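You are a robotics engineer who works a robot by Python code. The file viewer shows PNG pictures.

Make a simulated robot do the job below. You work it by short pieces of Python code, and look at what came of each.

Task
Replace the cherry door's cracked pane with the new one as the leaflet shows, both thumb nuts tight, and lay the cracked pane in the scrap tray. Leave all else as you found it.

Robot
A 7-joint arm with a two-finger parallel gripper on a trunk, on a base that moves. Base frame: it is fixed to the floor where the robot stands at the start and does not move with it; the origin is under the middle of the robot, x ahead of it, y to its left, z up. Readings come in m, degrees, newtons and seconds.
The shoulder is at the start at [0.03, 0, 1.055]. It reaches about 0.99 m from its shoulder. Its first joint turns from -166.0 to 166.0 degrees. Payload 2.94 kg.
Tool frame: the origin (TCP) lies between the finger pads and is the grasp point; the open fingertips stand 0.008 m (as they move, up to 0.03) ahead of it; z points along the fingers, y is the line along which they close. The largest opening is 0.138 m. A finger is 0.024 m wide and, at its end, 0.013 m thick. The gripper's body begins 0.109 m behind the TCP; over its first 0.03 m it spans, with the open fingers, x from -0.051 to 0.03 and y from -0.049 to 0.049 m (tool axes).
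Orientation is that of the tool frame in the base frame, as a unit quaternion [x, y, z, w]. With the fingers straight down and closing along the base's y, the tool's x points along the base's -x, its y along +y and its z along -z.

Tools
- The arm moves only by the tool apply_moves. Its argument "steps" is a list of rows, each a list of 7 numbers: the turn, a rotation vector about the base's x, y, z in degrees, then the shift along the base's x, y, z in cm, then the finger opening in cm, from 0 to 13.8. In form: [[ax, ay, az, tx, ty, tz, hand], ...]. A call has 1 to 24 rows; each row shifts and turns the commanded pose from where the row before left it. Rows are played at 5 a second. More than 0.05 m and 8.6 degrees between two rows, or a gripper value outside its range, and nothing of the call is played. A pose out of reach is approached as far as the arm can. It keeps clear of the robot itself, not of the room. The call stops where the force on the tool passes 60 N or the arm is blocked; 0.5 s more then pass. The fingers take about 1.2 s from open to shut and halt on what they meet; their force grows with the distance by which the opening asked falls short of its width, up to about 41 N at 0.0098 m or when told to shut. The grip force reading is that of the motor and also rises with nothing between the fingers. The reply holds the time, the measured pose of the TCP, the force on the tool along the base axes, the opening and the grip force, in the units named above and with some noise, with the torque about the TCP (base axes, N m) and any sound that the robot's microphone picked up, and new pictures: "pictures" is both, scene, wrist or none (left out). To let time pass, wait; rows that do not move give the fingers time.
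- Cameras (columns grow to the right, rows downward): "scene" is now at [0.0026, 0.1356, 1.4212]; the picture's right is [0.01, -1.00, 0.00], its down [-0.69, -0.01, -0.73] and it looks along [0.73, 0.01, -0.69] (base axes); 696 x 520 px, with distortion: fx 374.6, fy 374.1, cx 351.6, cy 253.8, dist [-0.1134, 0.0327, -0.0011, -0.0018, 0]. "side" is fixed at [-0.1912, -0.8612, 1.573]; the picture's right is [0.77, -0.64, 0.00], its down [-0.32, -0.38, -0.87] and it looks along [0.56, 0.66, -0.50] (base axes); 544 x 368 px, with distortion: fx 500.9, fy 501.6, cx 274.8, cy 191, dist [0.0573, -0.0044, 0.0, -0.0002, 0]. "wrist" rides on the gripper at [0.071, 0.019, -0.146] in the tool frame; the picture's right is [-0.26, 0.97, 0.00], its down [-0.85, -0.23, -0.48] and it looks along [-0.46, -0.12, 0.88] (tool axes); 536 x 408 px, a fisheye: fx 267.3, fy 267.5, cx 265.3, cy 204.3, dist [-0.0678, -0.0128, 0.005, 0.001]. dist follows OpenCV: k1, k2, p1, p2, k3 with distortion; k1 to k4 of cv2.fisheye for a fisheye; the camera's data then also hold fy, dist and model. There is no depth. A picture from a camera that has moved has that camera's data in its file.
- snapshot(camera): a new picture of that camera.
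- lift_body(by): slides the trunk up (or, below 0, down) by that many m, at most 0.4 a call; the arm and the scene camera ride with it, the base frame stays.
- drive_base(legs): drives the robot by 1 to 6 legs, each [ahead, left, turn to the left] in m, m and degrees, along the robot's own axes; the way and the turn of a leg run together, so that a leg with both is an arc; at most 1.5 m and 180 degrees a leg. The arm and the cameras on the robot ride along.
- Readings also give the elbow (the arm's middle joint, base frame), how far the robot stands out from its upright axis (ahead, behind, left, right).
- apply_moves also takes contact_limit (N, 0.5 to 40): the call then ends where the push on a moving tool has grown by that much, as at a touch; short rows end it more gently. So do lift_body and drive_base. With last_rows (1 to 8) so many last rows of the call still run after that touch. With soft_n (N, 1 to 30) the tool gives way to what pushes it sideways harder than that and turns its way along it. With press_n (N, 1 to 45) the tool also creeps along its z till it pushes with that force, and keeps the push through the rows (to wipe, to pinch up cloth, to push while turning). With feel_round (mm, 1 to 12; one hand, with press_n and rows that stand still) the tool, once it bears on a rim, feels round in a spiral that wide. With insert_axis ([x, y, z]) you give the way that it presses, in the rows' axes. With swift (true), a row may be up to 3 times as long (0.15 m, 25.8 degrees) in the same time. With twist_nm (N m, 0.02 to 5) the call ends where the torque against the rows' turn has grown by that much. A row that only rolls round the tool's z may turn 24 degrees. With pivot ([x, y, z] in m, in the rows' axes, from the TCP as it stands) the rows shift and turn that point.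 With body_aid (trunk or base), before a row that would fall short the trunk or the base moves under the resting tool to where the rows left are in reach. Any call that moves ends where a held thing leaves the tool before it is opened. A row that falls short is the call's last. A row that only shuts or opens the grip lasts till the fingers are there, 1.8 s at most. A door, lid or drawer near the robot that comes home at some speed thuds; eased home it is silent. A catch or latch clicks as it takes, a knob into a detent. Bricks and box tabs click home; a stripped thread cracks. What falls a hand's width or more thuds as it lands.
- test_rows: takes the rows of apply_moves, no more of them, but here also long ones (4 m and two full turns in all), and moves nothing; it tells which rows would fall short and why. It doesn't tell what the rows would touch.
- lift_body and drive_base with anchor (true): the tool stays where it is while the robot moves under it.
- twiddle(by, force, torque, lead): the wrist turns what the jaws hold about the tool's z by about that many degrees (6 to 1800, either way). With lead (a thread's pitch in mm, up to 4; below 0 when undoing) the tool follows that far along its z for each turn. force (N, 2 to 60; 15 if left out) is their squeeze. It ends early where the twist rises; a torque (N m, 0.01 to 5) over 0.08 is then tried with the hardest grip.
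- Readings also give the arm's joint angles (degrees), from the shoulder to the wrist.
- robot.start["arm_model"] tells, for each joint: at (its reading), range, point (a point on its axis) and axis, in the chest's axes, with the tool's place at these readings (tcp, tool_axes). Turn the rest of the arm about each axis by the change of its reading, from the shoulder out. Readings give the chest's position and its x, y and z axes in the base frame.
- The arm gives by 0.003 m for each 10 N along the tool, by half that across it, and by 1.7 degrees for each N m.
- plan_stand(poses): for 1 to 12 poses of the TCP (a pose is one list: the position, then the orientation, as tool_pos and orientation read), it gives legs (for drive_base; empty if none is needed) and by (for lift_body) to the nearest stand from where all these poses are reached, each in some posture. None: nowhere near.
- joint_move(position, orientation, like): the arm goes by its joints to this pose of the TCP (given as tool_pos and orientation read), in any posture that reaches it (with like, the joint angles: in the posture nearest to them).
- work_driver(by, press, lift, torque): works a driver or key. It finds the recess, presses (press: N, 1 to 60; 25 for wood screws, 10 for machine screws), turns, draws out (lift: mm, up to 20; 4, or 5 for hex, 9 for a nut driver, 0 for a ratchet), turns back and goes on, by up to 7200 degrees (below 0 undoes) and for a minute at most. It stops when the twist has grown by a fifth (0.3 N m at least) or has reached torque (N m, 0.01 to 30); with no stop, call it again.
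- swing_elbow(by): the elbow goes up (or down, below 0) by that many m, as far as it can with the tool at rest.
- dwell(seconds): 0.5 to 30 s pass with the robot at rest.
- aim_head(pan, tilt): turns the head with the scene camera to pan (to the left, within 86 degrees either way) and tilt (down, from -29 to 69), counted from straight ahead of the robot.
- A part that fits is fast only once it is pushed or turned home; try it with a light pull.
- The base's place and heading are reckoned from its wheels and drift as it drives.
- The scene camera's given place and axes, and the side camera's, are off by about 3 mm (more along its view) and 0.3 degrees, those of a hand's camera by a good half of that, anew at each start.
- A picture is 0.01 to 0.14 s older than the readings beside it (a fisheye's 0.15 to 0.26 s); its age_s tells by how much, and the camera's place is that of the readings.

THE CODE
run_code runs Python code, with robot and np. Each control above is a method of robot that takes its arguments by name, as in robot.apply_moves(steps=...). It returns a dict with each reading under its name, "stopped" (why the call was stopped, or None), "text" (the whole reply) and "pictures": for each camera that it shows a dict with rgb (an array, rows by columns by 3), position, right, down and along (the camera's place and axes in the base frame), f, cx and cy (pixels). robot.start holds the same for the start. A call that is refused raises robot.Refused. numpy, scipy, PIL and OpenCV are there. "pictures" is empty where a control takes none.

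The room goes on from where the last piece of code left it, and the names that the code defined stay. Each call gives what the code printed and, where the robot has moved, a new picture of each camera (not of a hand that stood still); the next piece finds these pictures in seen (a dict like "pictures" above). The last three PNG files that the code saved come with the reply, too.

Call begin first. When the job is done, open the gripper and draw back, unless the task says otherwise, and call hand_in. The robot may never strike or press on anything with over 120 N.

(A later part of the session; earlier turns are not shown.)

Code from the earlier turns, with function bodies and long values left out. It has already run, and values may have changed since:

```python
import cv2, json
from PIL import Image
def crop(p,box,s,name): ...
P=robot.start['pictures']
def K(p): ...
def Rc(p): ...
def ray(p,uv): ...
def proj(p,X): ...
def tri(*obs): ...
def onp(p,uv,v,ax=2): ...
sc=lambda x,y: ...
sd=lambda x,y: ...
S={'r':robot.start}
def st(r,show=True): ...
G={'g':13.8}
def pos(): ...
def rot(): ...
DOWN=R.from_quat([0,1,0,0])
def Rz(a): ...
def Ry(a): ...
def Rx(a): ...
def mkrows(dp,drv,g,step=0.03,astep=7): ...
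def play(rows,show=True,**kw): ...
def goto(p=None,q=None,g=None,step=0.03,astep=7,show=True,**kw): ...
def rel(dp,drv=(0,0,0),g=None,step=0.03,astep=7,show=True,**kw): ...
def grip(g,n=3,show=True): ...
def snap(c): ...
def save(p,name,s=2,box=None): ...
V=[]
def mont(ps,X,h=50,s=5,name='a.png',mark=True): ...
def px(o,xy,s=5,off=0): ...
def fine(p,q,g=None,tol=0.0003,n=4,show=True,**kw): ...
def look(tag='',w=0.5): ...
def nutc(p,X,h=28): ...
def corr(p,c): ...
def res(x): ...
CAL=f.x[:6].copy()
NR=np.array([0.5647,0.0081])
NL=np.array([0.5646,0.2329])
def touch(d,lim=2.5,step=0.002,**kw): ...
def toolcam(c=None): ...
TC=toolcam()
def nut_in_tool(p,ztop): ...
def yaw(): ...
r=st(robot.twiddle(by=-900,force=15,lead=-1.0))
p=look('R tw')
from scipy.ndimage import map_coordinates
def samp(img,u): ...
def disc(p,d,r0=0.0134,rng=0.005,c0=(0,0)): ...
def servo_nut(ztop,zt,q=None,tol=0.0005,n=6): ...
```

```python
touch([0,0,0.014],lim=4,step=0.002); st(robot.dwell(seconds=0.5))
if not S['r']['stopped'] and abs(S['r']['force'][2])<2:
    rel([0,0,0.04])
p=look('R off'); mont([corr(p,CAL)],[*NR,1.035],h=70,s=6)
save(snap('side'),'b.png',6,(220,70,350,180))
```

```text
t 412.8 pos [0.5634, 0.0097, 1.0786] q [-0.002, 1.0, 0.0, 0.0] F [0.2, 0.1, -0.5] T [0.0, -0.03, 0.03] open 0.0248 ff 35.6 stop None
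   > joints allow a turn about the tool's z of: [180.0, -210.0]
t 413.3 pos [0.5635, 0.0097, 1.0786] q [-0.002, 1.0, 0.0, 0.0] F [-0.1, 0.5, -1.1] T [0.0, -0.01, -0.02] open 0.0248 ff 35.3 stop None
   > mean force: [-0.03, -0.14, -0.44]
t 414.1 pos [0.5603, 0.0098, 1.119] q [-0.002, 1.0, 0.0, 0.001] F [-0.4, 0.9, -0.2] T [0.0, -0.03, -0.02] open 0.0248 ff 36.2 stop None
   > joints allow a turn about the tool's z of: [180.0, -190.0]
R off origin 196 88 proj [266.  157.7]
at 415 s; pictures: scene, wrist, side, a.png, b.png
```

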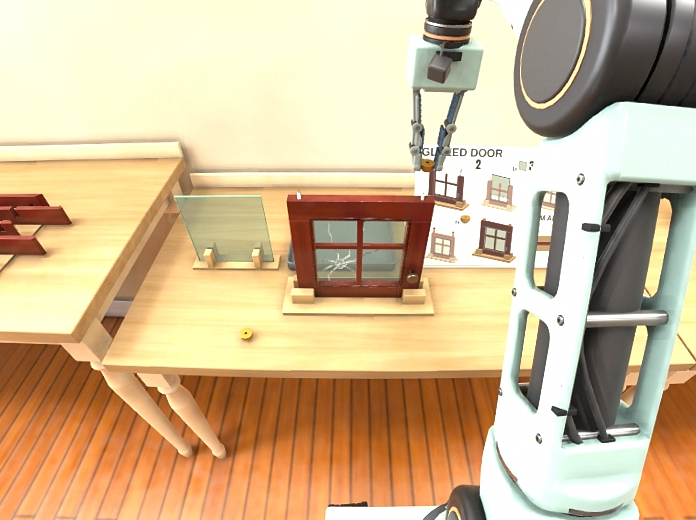

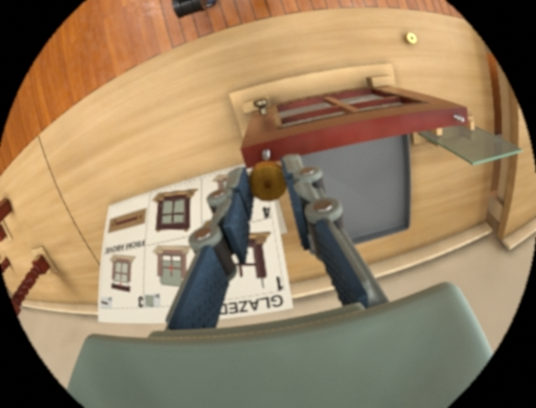

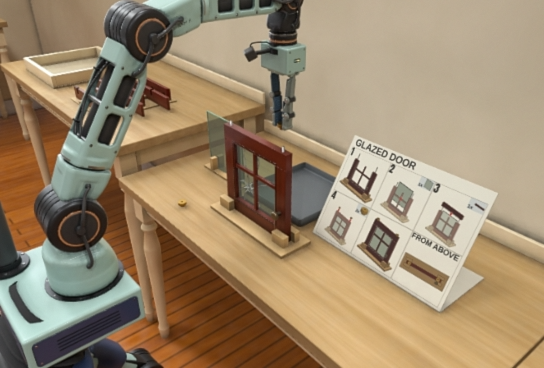

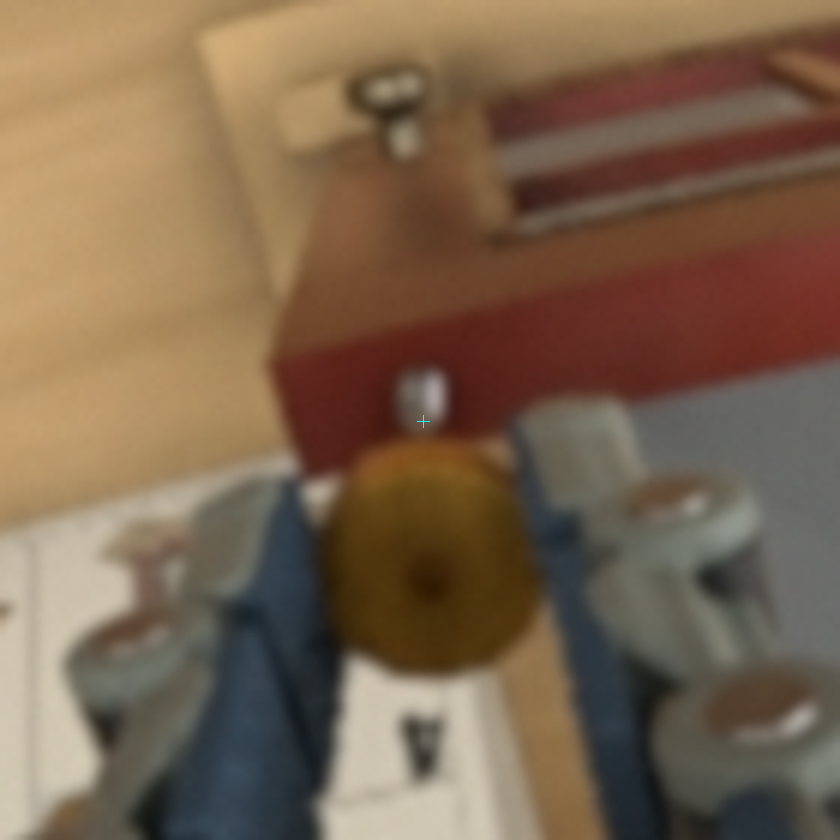

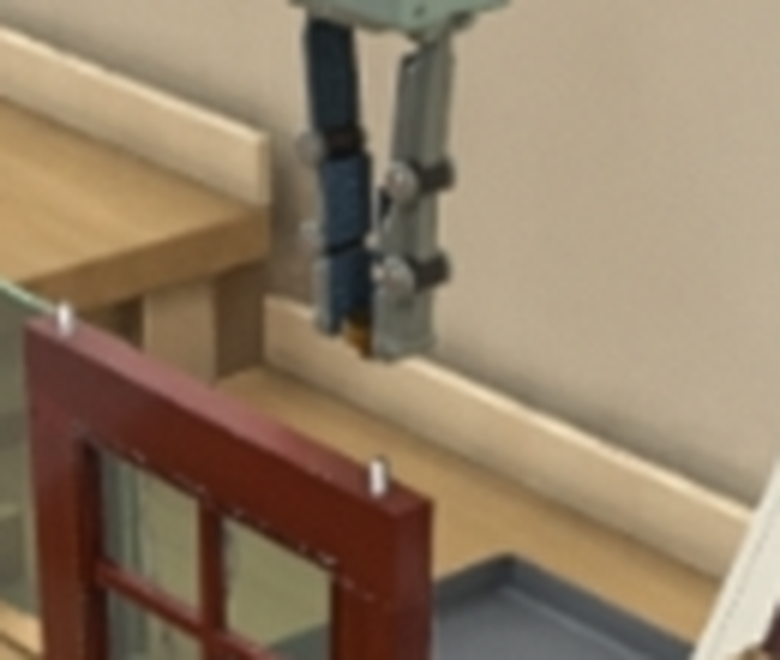

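```python
goto([0.45,0.10,1.12],DOWN,show=False); goto([0.45,0.44,1.10],DOWN,show=False); goto([0.45,0.44,0.785],DOWN)
touch([0,0,-0.02],lim=2.5,step=0.0015)
if S['r']['stopped']:
    grip(4.2,3); PR=pos().copy()
    rel([0,0,0.03],step=0.01,show=False); p=look('R placed'); save(p,'b.png',6,(196,102,336,242))
    goto([0.45,0.40,1.12],DOWN)
```

```text
t 422.0 pos [0.4511, 0.4405, 0.7845] q [-0.002, 1.0, 0.003, -0.003] F [0.2, 0.4, 1.0] T [0.03, 0.0, -0.05] open 0.0248 ff 35.8 stop None
   > joints allow a turn about the tool's z of: [150.0, -250.0]
t 424.5 pos [0.4518, 0.4402, 0.7753] q [-0.002, 1.0, 0.003, -0.003] F [-0.1, 0.2, 0.0] T [0.0, 0.01, 0.03] open 0.0248 ff 36.1 stop stopped in row 10: the force on the tool changed by as much as was asked; the commanded pose now lies on the row's line, as far along as the tool got
   > joints allow a turn about the tool's z of: [150.0, -250.0]
   > stopped in row 10: the force on the tool changed by as much as was asked; the commanded pose now lies on the row's line, as far along as the tool got
t 425.4 pos [0.4517, 0.4403, 0.7753] q [-0.001, 1.0, 0.001, -0.003] F [0.2, 0.1, 0.5] T [0.0, 0.0, 0.0] open 0.042 ff 0.0 stop None
   > mean force: [0.15, 0.24, 0.17]
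   > joints allow a turn about the tool's z of: [150.0, -250.0]
t 430.0 pos [0.4511, 0.4026, 1.1193] q [-0.001, 1.0, -0.001, -0.002] F [-0.2, 0.5, -1.8] T [0.03, -0.01, 0.0] open 0.042 ff 0.2 stop None
   > joints allow a turn about the tool's z of: [130.0, -240.0]
at 430 s; pictures: scene, wrist, side, b.png
```

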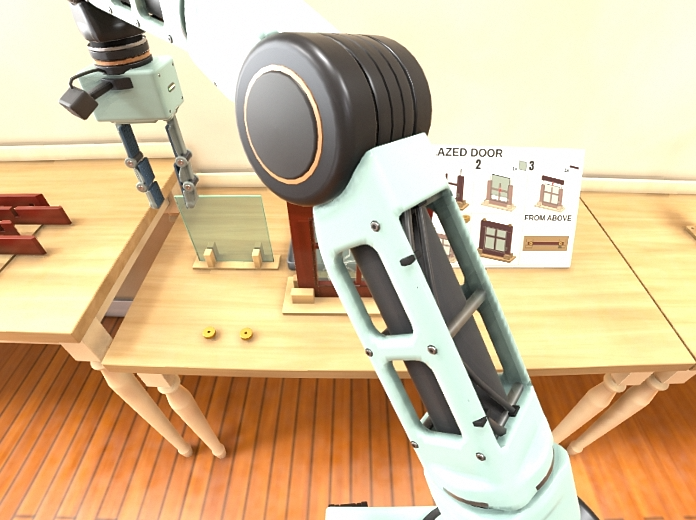

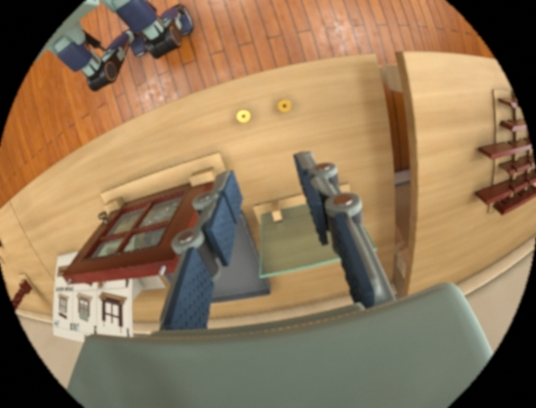

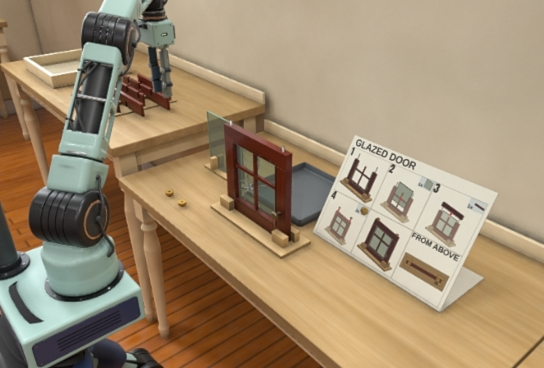

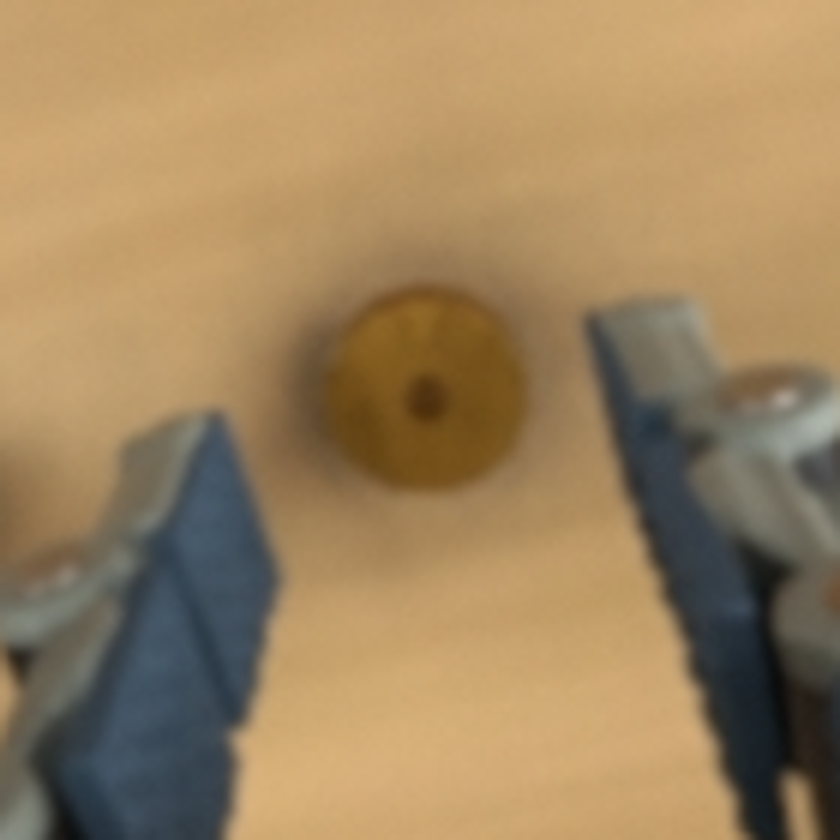

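```python
Q90=Rz(90)*DOWN
print('seam',onp(P['side'],sd(476,403),0.555,0),'top',onp(P['side'],sd(487,330),0.555,0),'seam scene',onp(P['scene'],sc(470,320),0.555,0),onp(P['scene'],sc(470,251),0.555,0))
YC=0.1205; XC=0.5646
goto([XC,YC,1.12],Q90,g=5.0,show=False); goto([XC,YC,1.075],Q90)
p=look('rail above'); save(p,'a.png',2.5)
def overlay(p,polys,name,s=4,box=None,cam=None):
    box=box or (0,0,p['rgb'].shape[1],p['rgb'].shape[0]); cam=cam or p
    im=np.array(Image.fromarray(p['rgb']).crop(box).resize((int((box[2]-box[0])*s),int((box[3]-box[1])*s)),Image.BICUBIC))
    for pl in polys:
        pl=np.array(pl,float).reshape(-1,3)
        if len(pl)>1: pl=np.vstack([np.linspace(a,b,12) for a,b in zip(pl[:-1],pl[1:])])
        u=(proj(cam,pl)-box[:2]+.5)*s-.5
        if len(pl)==1: cv2.drawMarker(im,tuple(int(round(v)) for v in u[0]),(0,255,255),cv2.MARKER_CROSS,10,1)
        else:
            for v in u: cv2.circle(im,(int(round(v[0])),int(round(v[1]))),1,(0,255,255),-1)
    Image.fromarray(im).save(name); return im
def rect(x0,x1,y0,y1,z): return [[x0,y0,z],[x1,y0,z],[x1,y1,z],[x0,y1,z],[x0,y0,z]]
overlay(p,[rect(XC-.01,XC+.01,YC-.1325,YC+.1325,1.023),[*NL,1.035],[*NR,1.035]],'b.png',4,(170,10,370,320),corr(p,CAL));
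```

```text
seam [ 0.555  -0.0078  0.9801] top [ 0.555  -0.0155  1.0242] seam scene [0.555  0.2294 0.9833] [0.555  0.2255 1.0285]
t 433.9 pos [0.5653, 0.1224, 1.0753] q [-0.707, 0.707, -0.003, 0.0] F [0.7, 0.2, 0.4] T [0.02, -0.02, 0.0] open 0.0501 ff 0.1 stop None
   > joints allow a turn about the tool's z of: [260.0, -120.0]
at 435 s; pictures: scene, wrist, side, a.png, b.png
```

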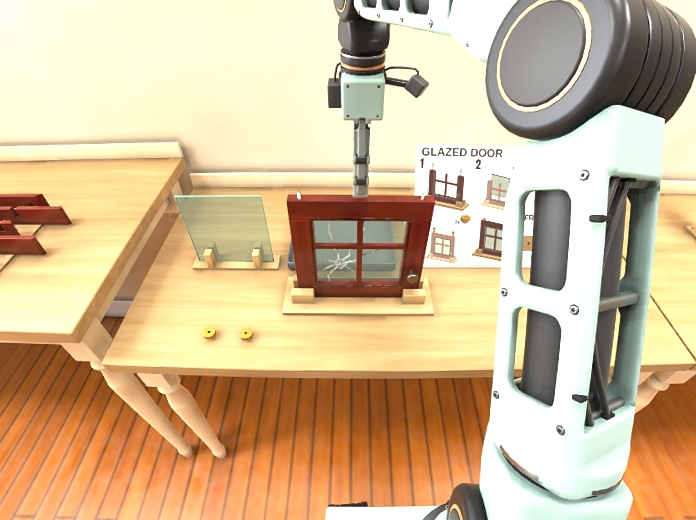

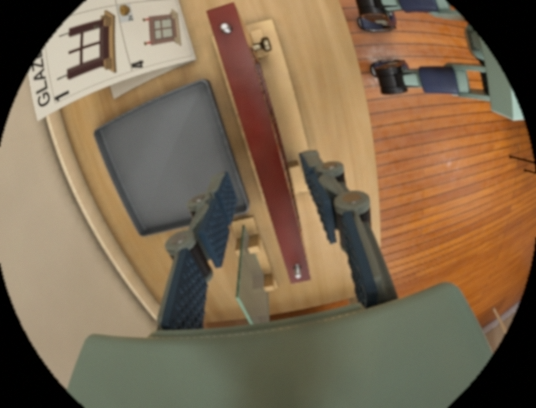

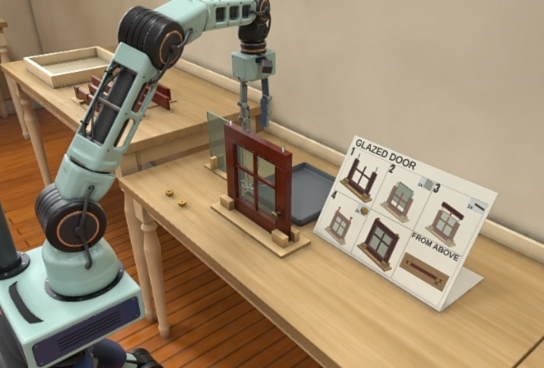

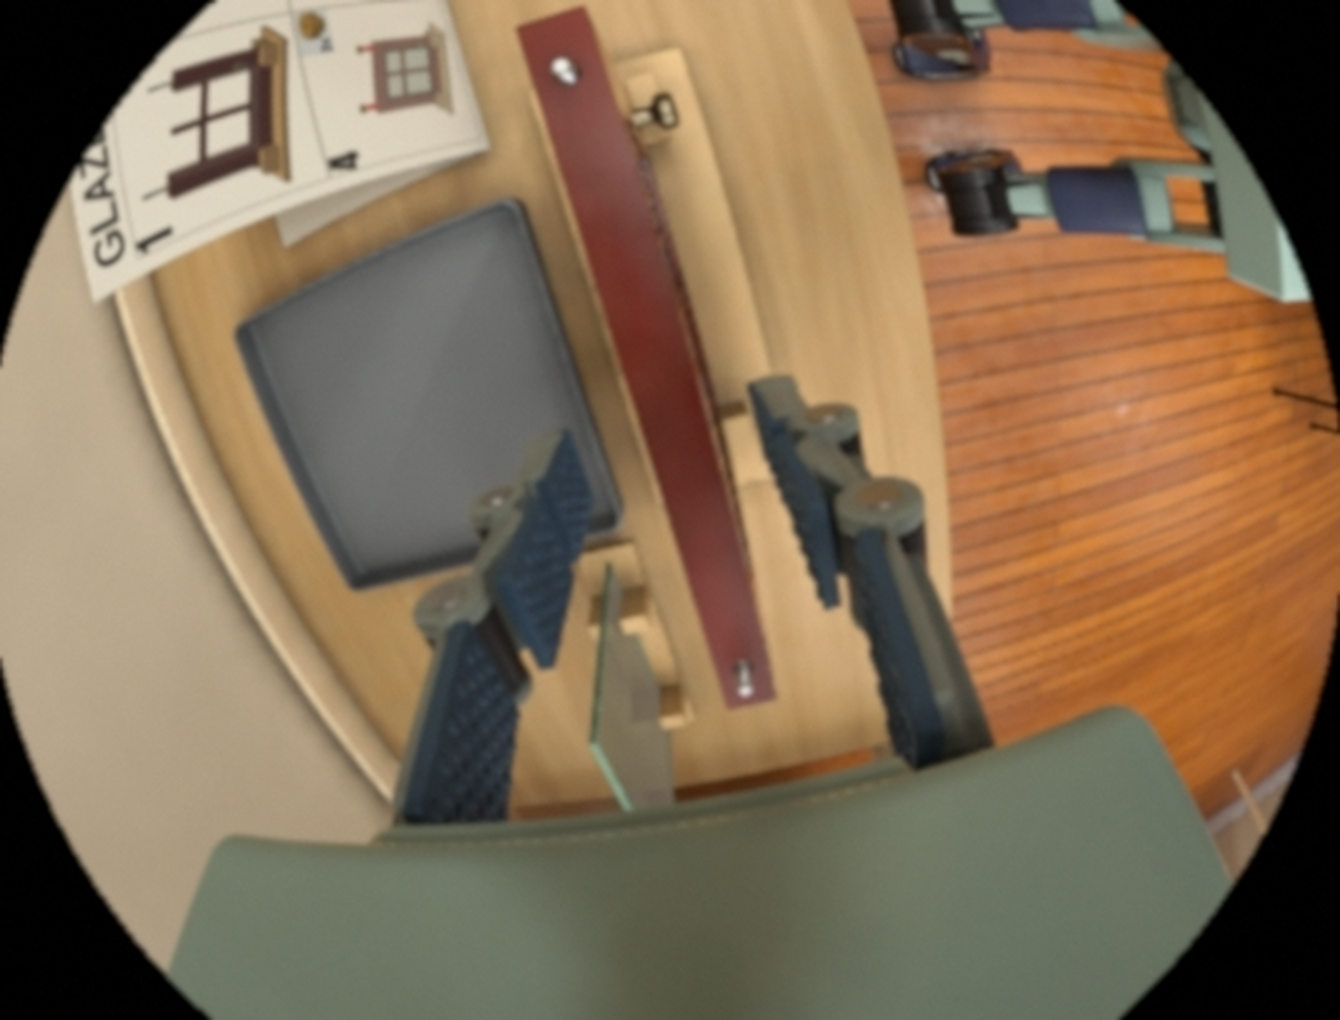

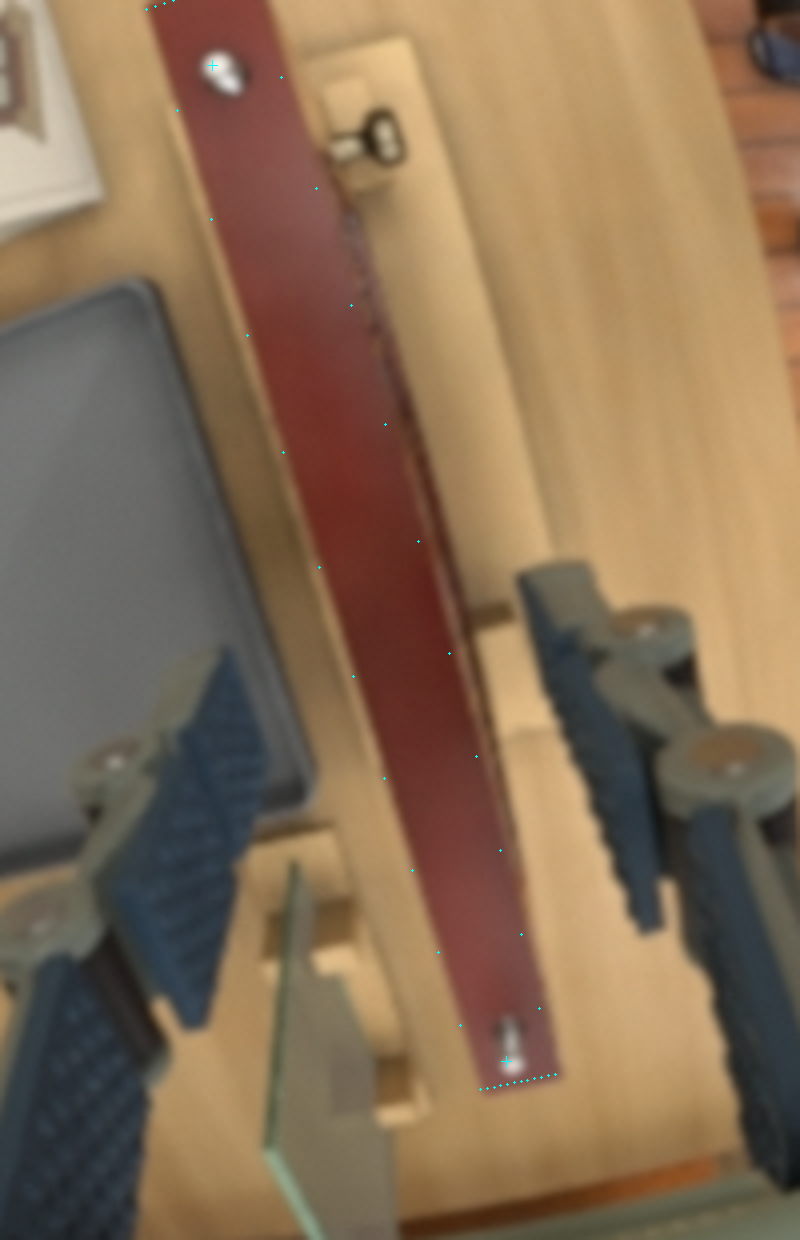

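```python
goto([XC-0.0004,YC,1.020],Q90,g=4.0,step=0.012)
p=look('rail around'); overlay(p,[rect(XC-.01,XC+.01,YC-.1325,YC+.1325,1.023),[*NL,1.035],[*NR,1.035]],'b.png',3,(170,0,370,340),corr(p,CAL));
grip(1.7,4); grip(0.8,4)
RAILREF=look('rail gripped'); save(RAILREF,'a.png',2.5)
```

```text
t 436.5 pos [0.5641, 0.1194, 1.0211] q [-0.705, 0.71, 0.001, -0.003] F [0.9, -0.2, 0.1] T [0.01, 0.0, 0.01] open 0.0402 ff 0.1 stop None
   > joints allow a turn about the tool's z of: [260.0, -130.0]
t 438.6 pos [0.5646, 0.1195, 1.021] q [-0.706, 0.708, 0.001, -0.003] F [0.6, -0.1, 0.7] T [0.01, 0.01, 0.05] open 0.0221 ff 19.5 stop None
   > mean force: [0.88, 0.0, -0.02]
   > joints allow a turn about the tool's z of: [260.0, -130.0]
t 439.8 pos [0.5645, 0.1195, 1.021] q [-0.706, 0.708, 0.001, -0.003] F [2.4, 0.2, 0.4] T [0.0, 0.01, 0.04] open 0.0221 ff 39.4 stop None
   > mean force: [2.33, 0.22, -0.11]
   > joints allow a turn about the tool's z of: [260.0, -130.0]
at 441 s; pictures: scene, wrist, side, b.png, a.png
```

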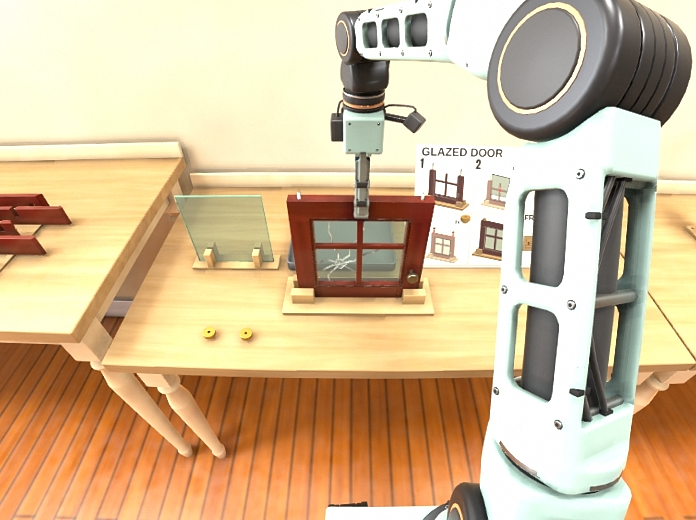

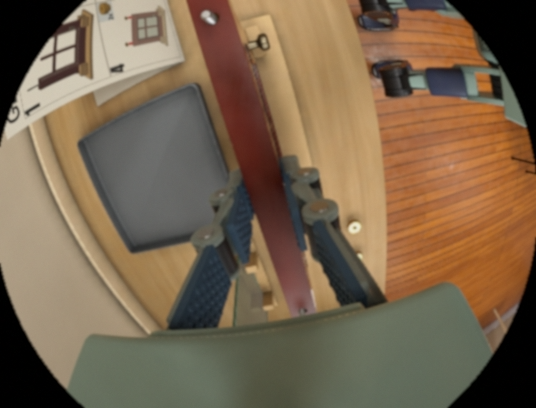

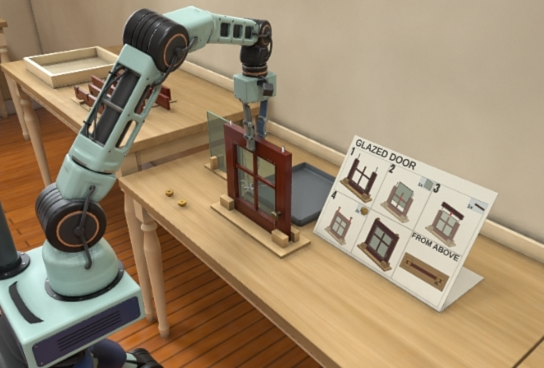

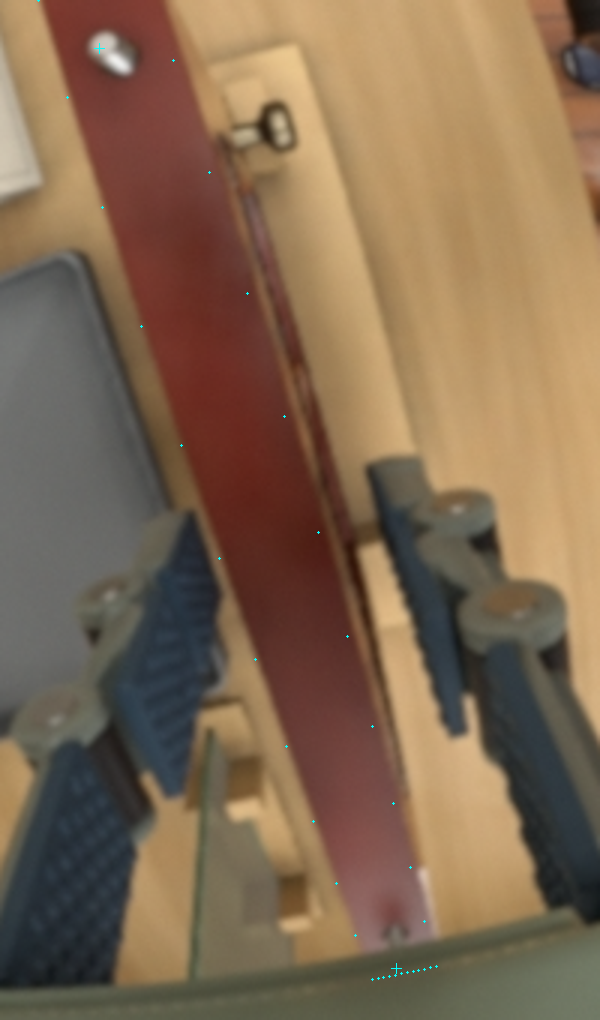

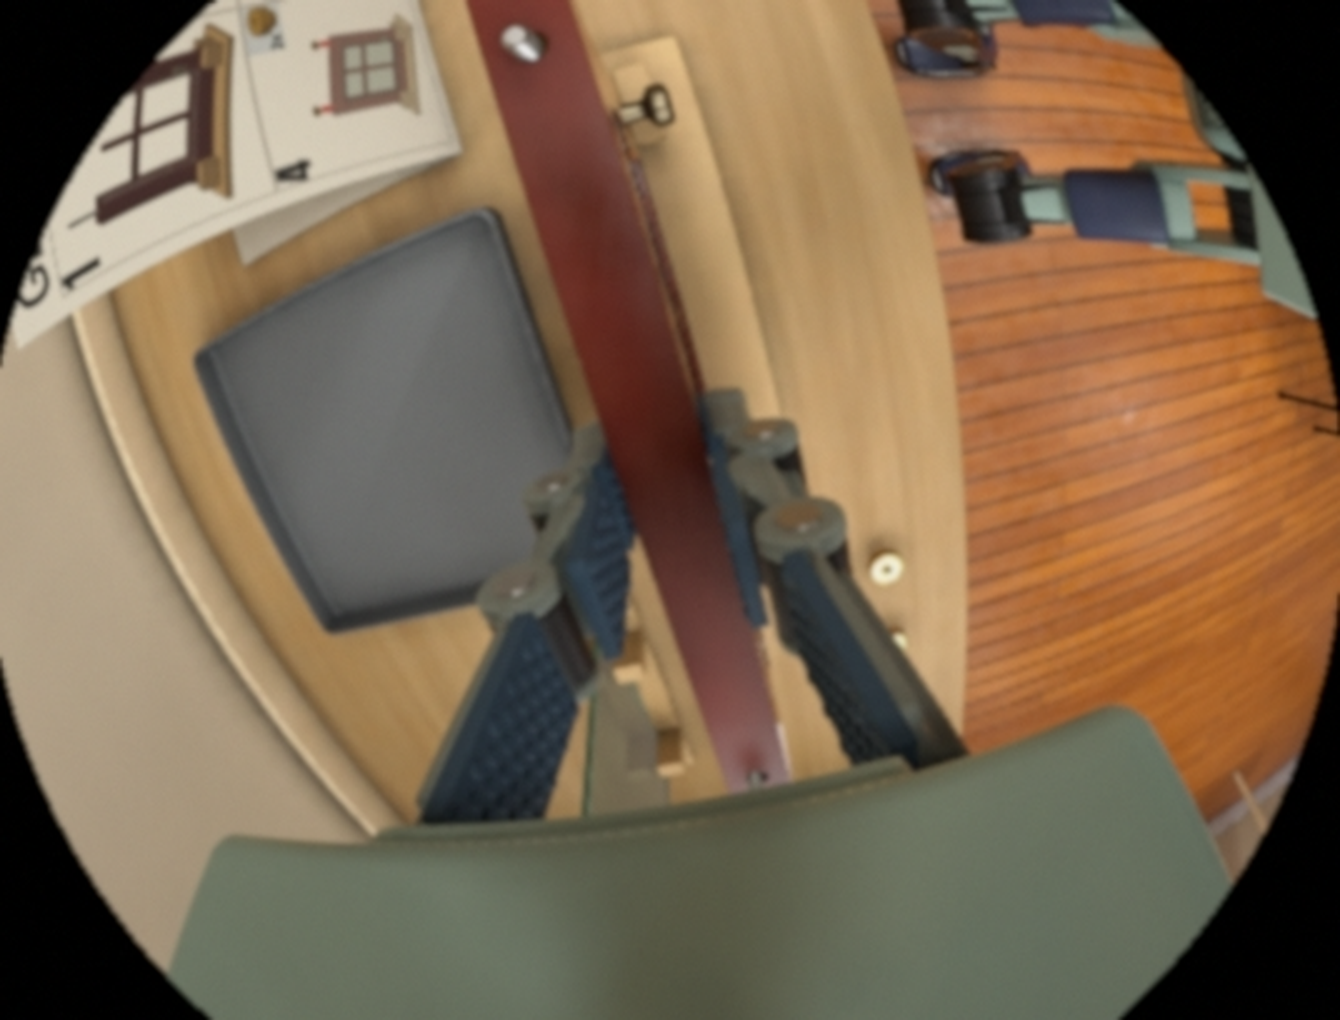

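```python
RG=pos().copy(); RQ=rot()
r=touch([0,0,0.02],lim=8,step=0.002); st(robot.dwell(seconds=0.5))
save(snap('side'),'b.png',6,(200,70,330,190))
if not r['stopped']:
    r=touch([0,0,0.05],lim=8,step=0.004); st(robot.dwell(seconds=0.5))
    save(snap('side'),'c.png',6,(200,60,330,190))
    save(snap('scene'),'a.png',5,(260,120,470,280))
```

```text
t 443.1 pos [0.5638, 0.1215, 1.0392] q [-0.707, 0.707, 0.001, -0.002] F [3.3, -1.2, -2.6] T [0.06, 0.02, 0.17] open 0.0221 ff 39.0 stop None
   > joints allow a turn about the tool's z of: [260.0, -130.0]
t 443.6 pos [0.5638, 0.1215, 1.0392] q [-0.707, 0.707, 0.001, -0.002] F [1.6, -1.1, -2.4] T [0.03, -0.02, 0.12] open 0.0221 ff 39.3 stop None
   > mean force: [2.96, 0.09, -1.82]
t 446.6 pos [0.5651, 0.1212, 1.0905] q [-0.705, 0.709, 0.002, -0.002] F [0.2, 0.4, -1.2] T [-0.02, 0.01, -0.01] open 0.0221 ff 39.3 stop None
   > joints allow a turn about the tool's z of: [260.0, -120.0]
t 447.1 pos [0.5653, 0.1211, 1.0907] q [-0.705, 0.709, 0.002, -0.002] F [-0.6, 1.1, -1.6] T [-0.03, -0.05, 0.0] open 0.0221 ff 39.6 stop None
   > mean force: [-0.11, 0.19, -0.99]
at 447 s; pictures: scene, wrist, side, b.png, c.png, a.png
```

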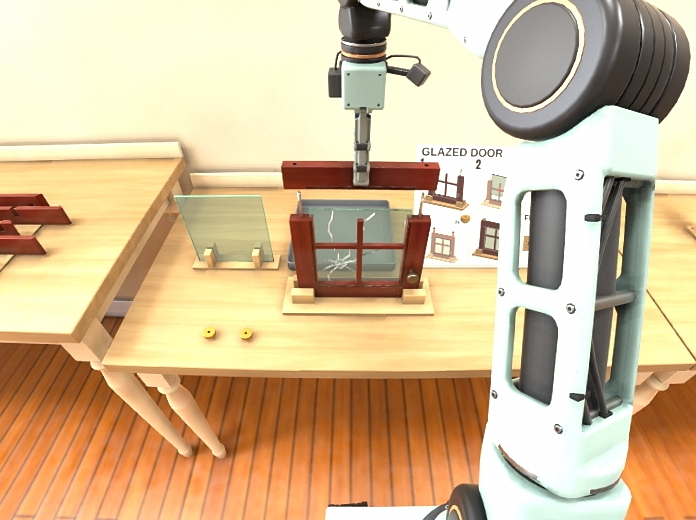

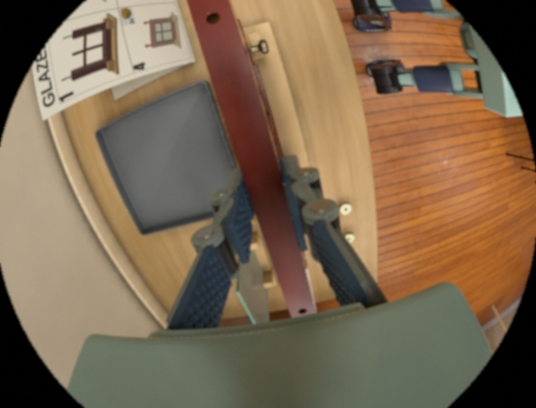

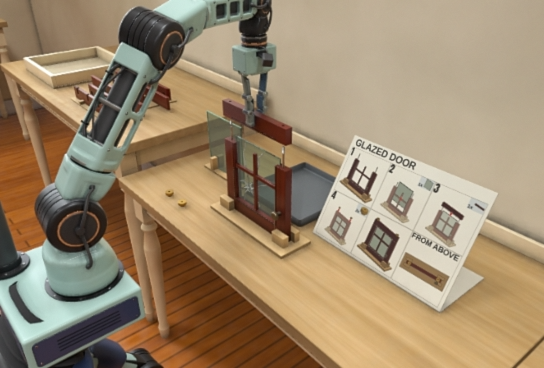

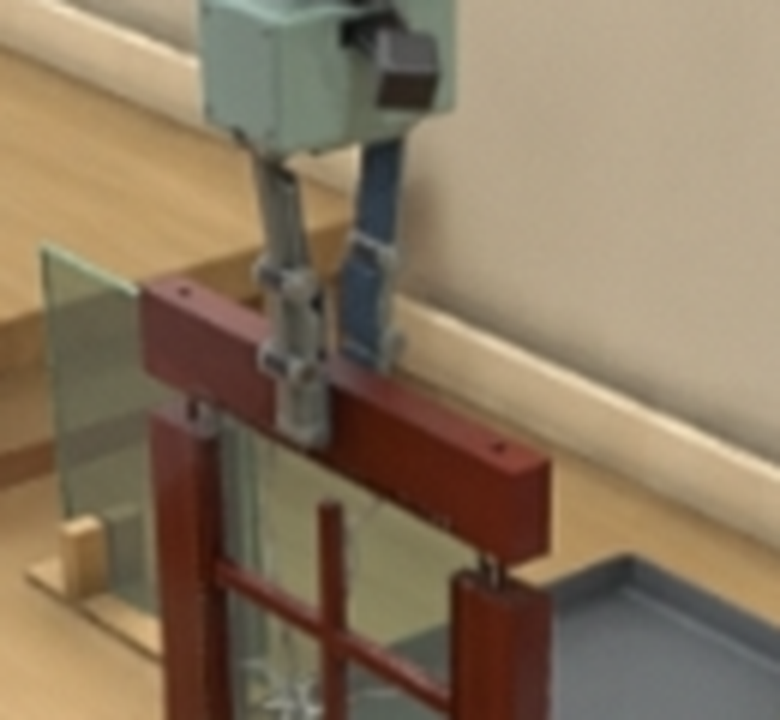

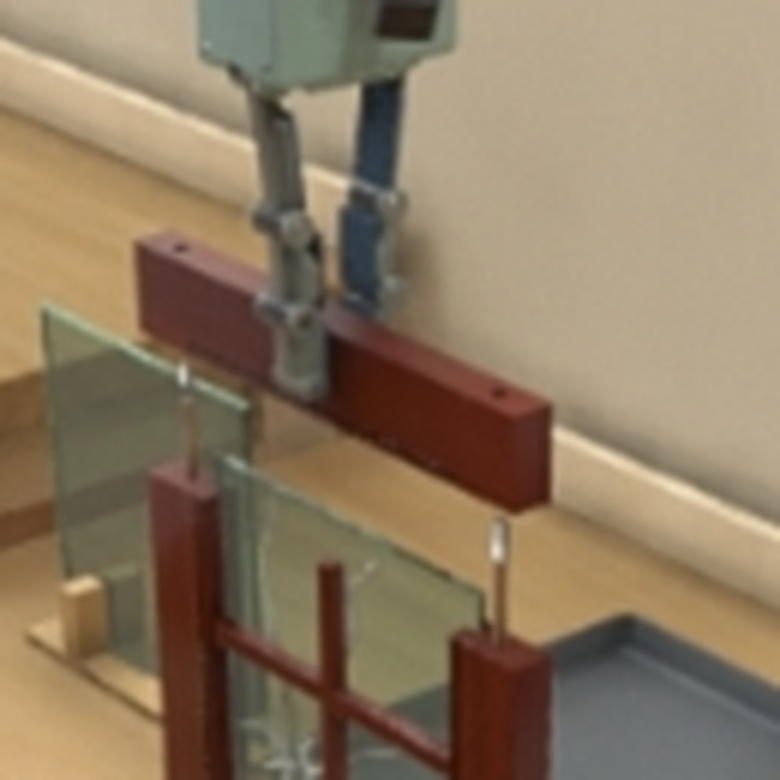

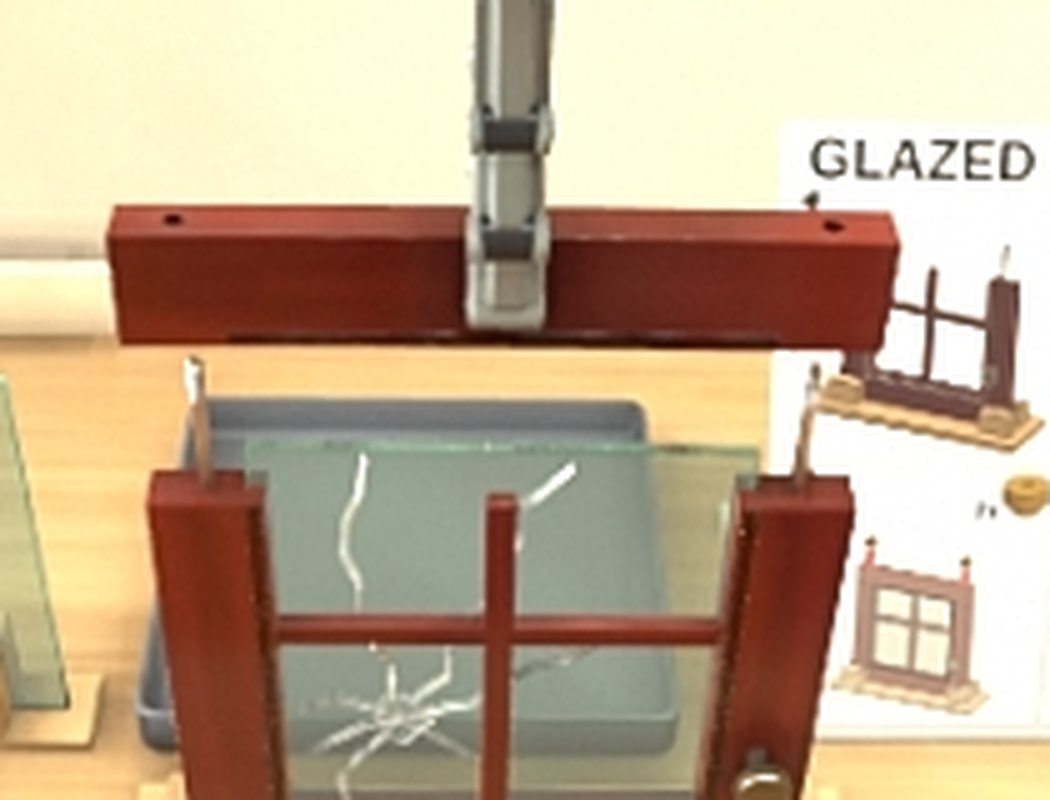

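```python
RAILREF2=look('rail free')
rel([0,0,0.03],show=False)
goto([0.50,0.05,1.125],RQ,show=False); goto([0.50,-0.25,1.11],RQ,show=False); goto([0.50,-0.25,0.80],RQ)
r=touch([0,0,-0.025],lim=3,step=0.0015); st(robot.dwell(seconds=0.5))
save(snap('side'),'b.png',5,(230,200,400,340))
```

```text
t 454.9 pos [0.5021, -0.2516, 0.8029] q [-0.706, 0.709, -0.002, -0.004] F [0.3, -0.1, -1.7] T [0.0, -0.03, 0.01] open 0.0221 ff 39.5 stop None
   > joints allow a turn about the tool's z of: [330.0, -90.0]
t 458.1 pos [0.5002, -0.2516, 0.7842] q [-0.706, 0.708, 0.001, -0.001] F [0.6, 1.4, -0.4] T [-0.18, 0.03, 0.03] open 0.0221 ff 40.1 stop stopped in row 14: the force on the tool changed by as much as was asked; the commanded pose now lies on the row's line, as far along as the tool got
   > joints allow a turn about the tool's z of: [330.0, -100.0]
   > stopped in row 14: the force on the tool changed by as much as was asked; the commanded pose now lies on the row's line, as far along as the tool got
t 458.6 pos [0.5002, -0.2516, 0.7841] q [-0.706, 0.708, 0.0, -0.001] F [0.0, 0.6, 0.0] T [-0.19, 0.03, 0.0] open 0.0221 ff 39.9 stop None
   > mean force: [0.38, -0.14, 0.27]
at 459 s; pictures: scene, wrist, side, b.png
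```

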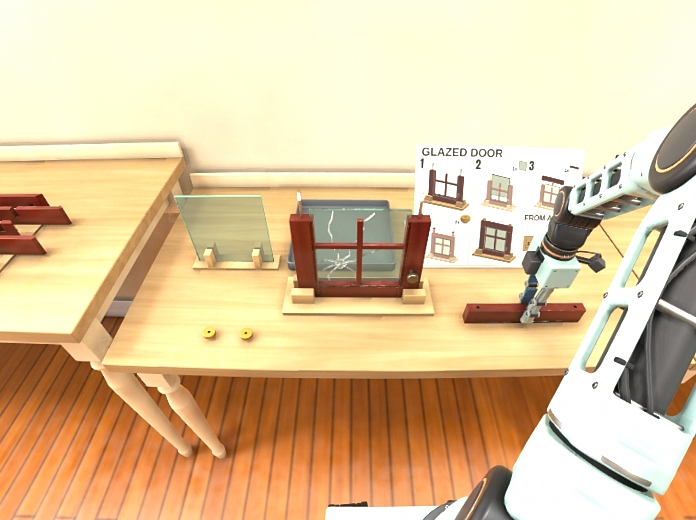

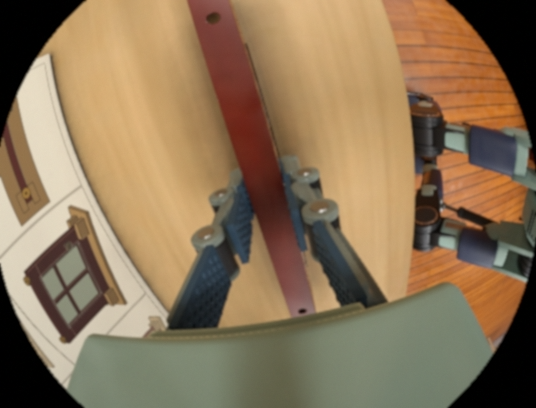

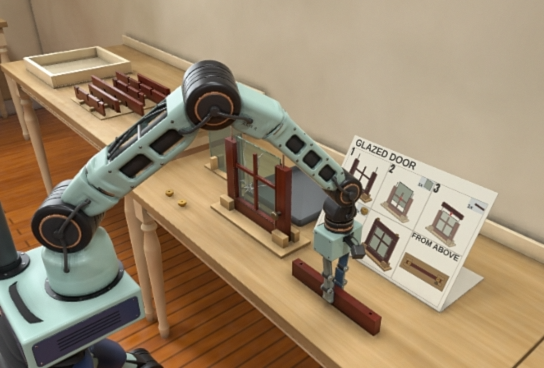

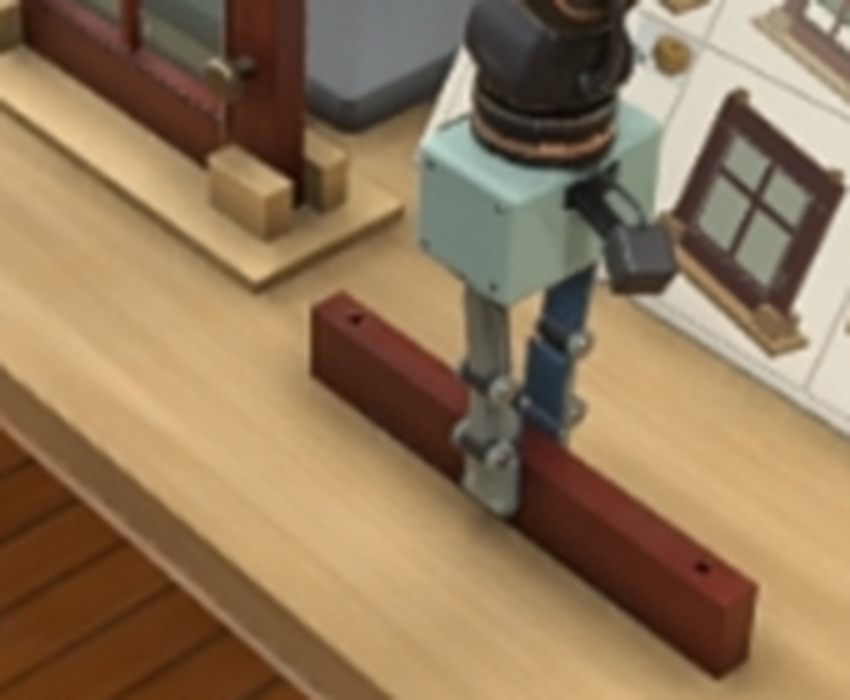

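```python
grip(2.3,2,show=False); grip(4.2,3); PRAIL=pos().copy()
RAILT=look('rail table')
rel([0,0,0.06],step=0.012,show=False)
goto([0.50,-0.25,1.12],Q90,show=False)
goto([XC,YC,1.10],Q90,g=8,show=False); goto([XC,YC,1.05],Q90)
p1=look('pane above'); save(p1,'a.png',4,(160,0,380,320))
goto([XC,0.03,1.075],Q90,show=False)
p2=look('groove R'); save(p2,'b.png',8,(210,90,330,230))
goto([XC,0.26,1.075],Q90,show=False)
p3=look('groove L'); save(p3,'c.png',8,(190,40,330,200))
```

```text
t 460.6 pos [0.5006, -0.2517, 0.7842] q [-0.706, 0.708, 0.0, -0.001] F [-0.3, 0.7, -0.1] T [0.02, 0.01, 0.0] open 0.0418 ff 0.1 stop None
   > mean force: [-0.04, -0.09, -0.05]
   > joints allow a turn about the tool's z of: [330.0, -100.0]
t 469.5 pos [0.5659, 0.1216, 1.0476] q [-0.706, 0.709, 0.002, 0.0] F [0.3, -1.1, -0.4] T [-0.02, -0.01, -0.01] open 0.0798 ff 0.1 stop None
   > joints allow a turn about the tool's z of: [260.0, -130.0]
at 476 s; pictures: scene, wrist, side, a.png, b.png, c.png
```

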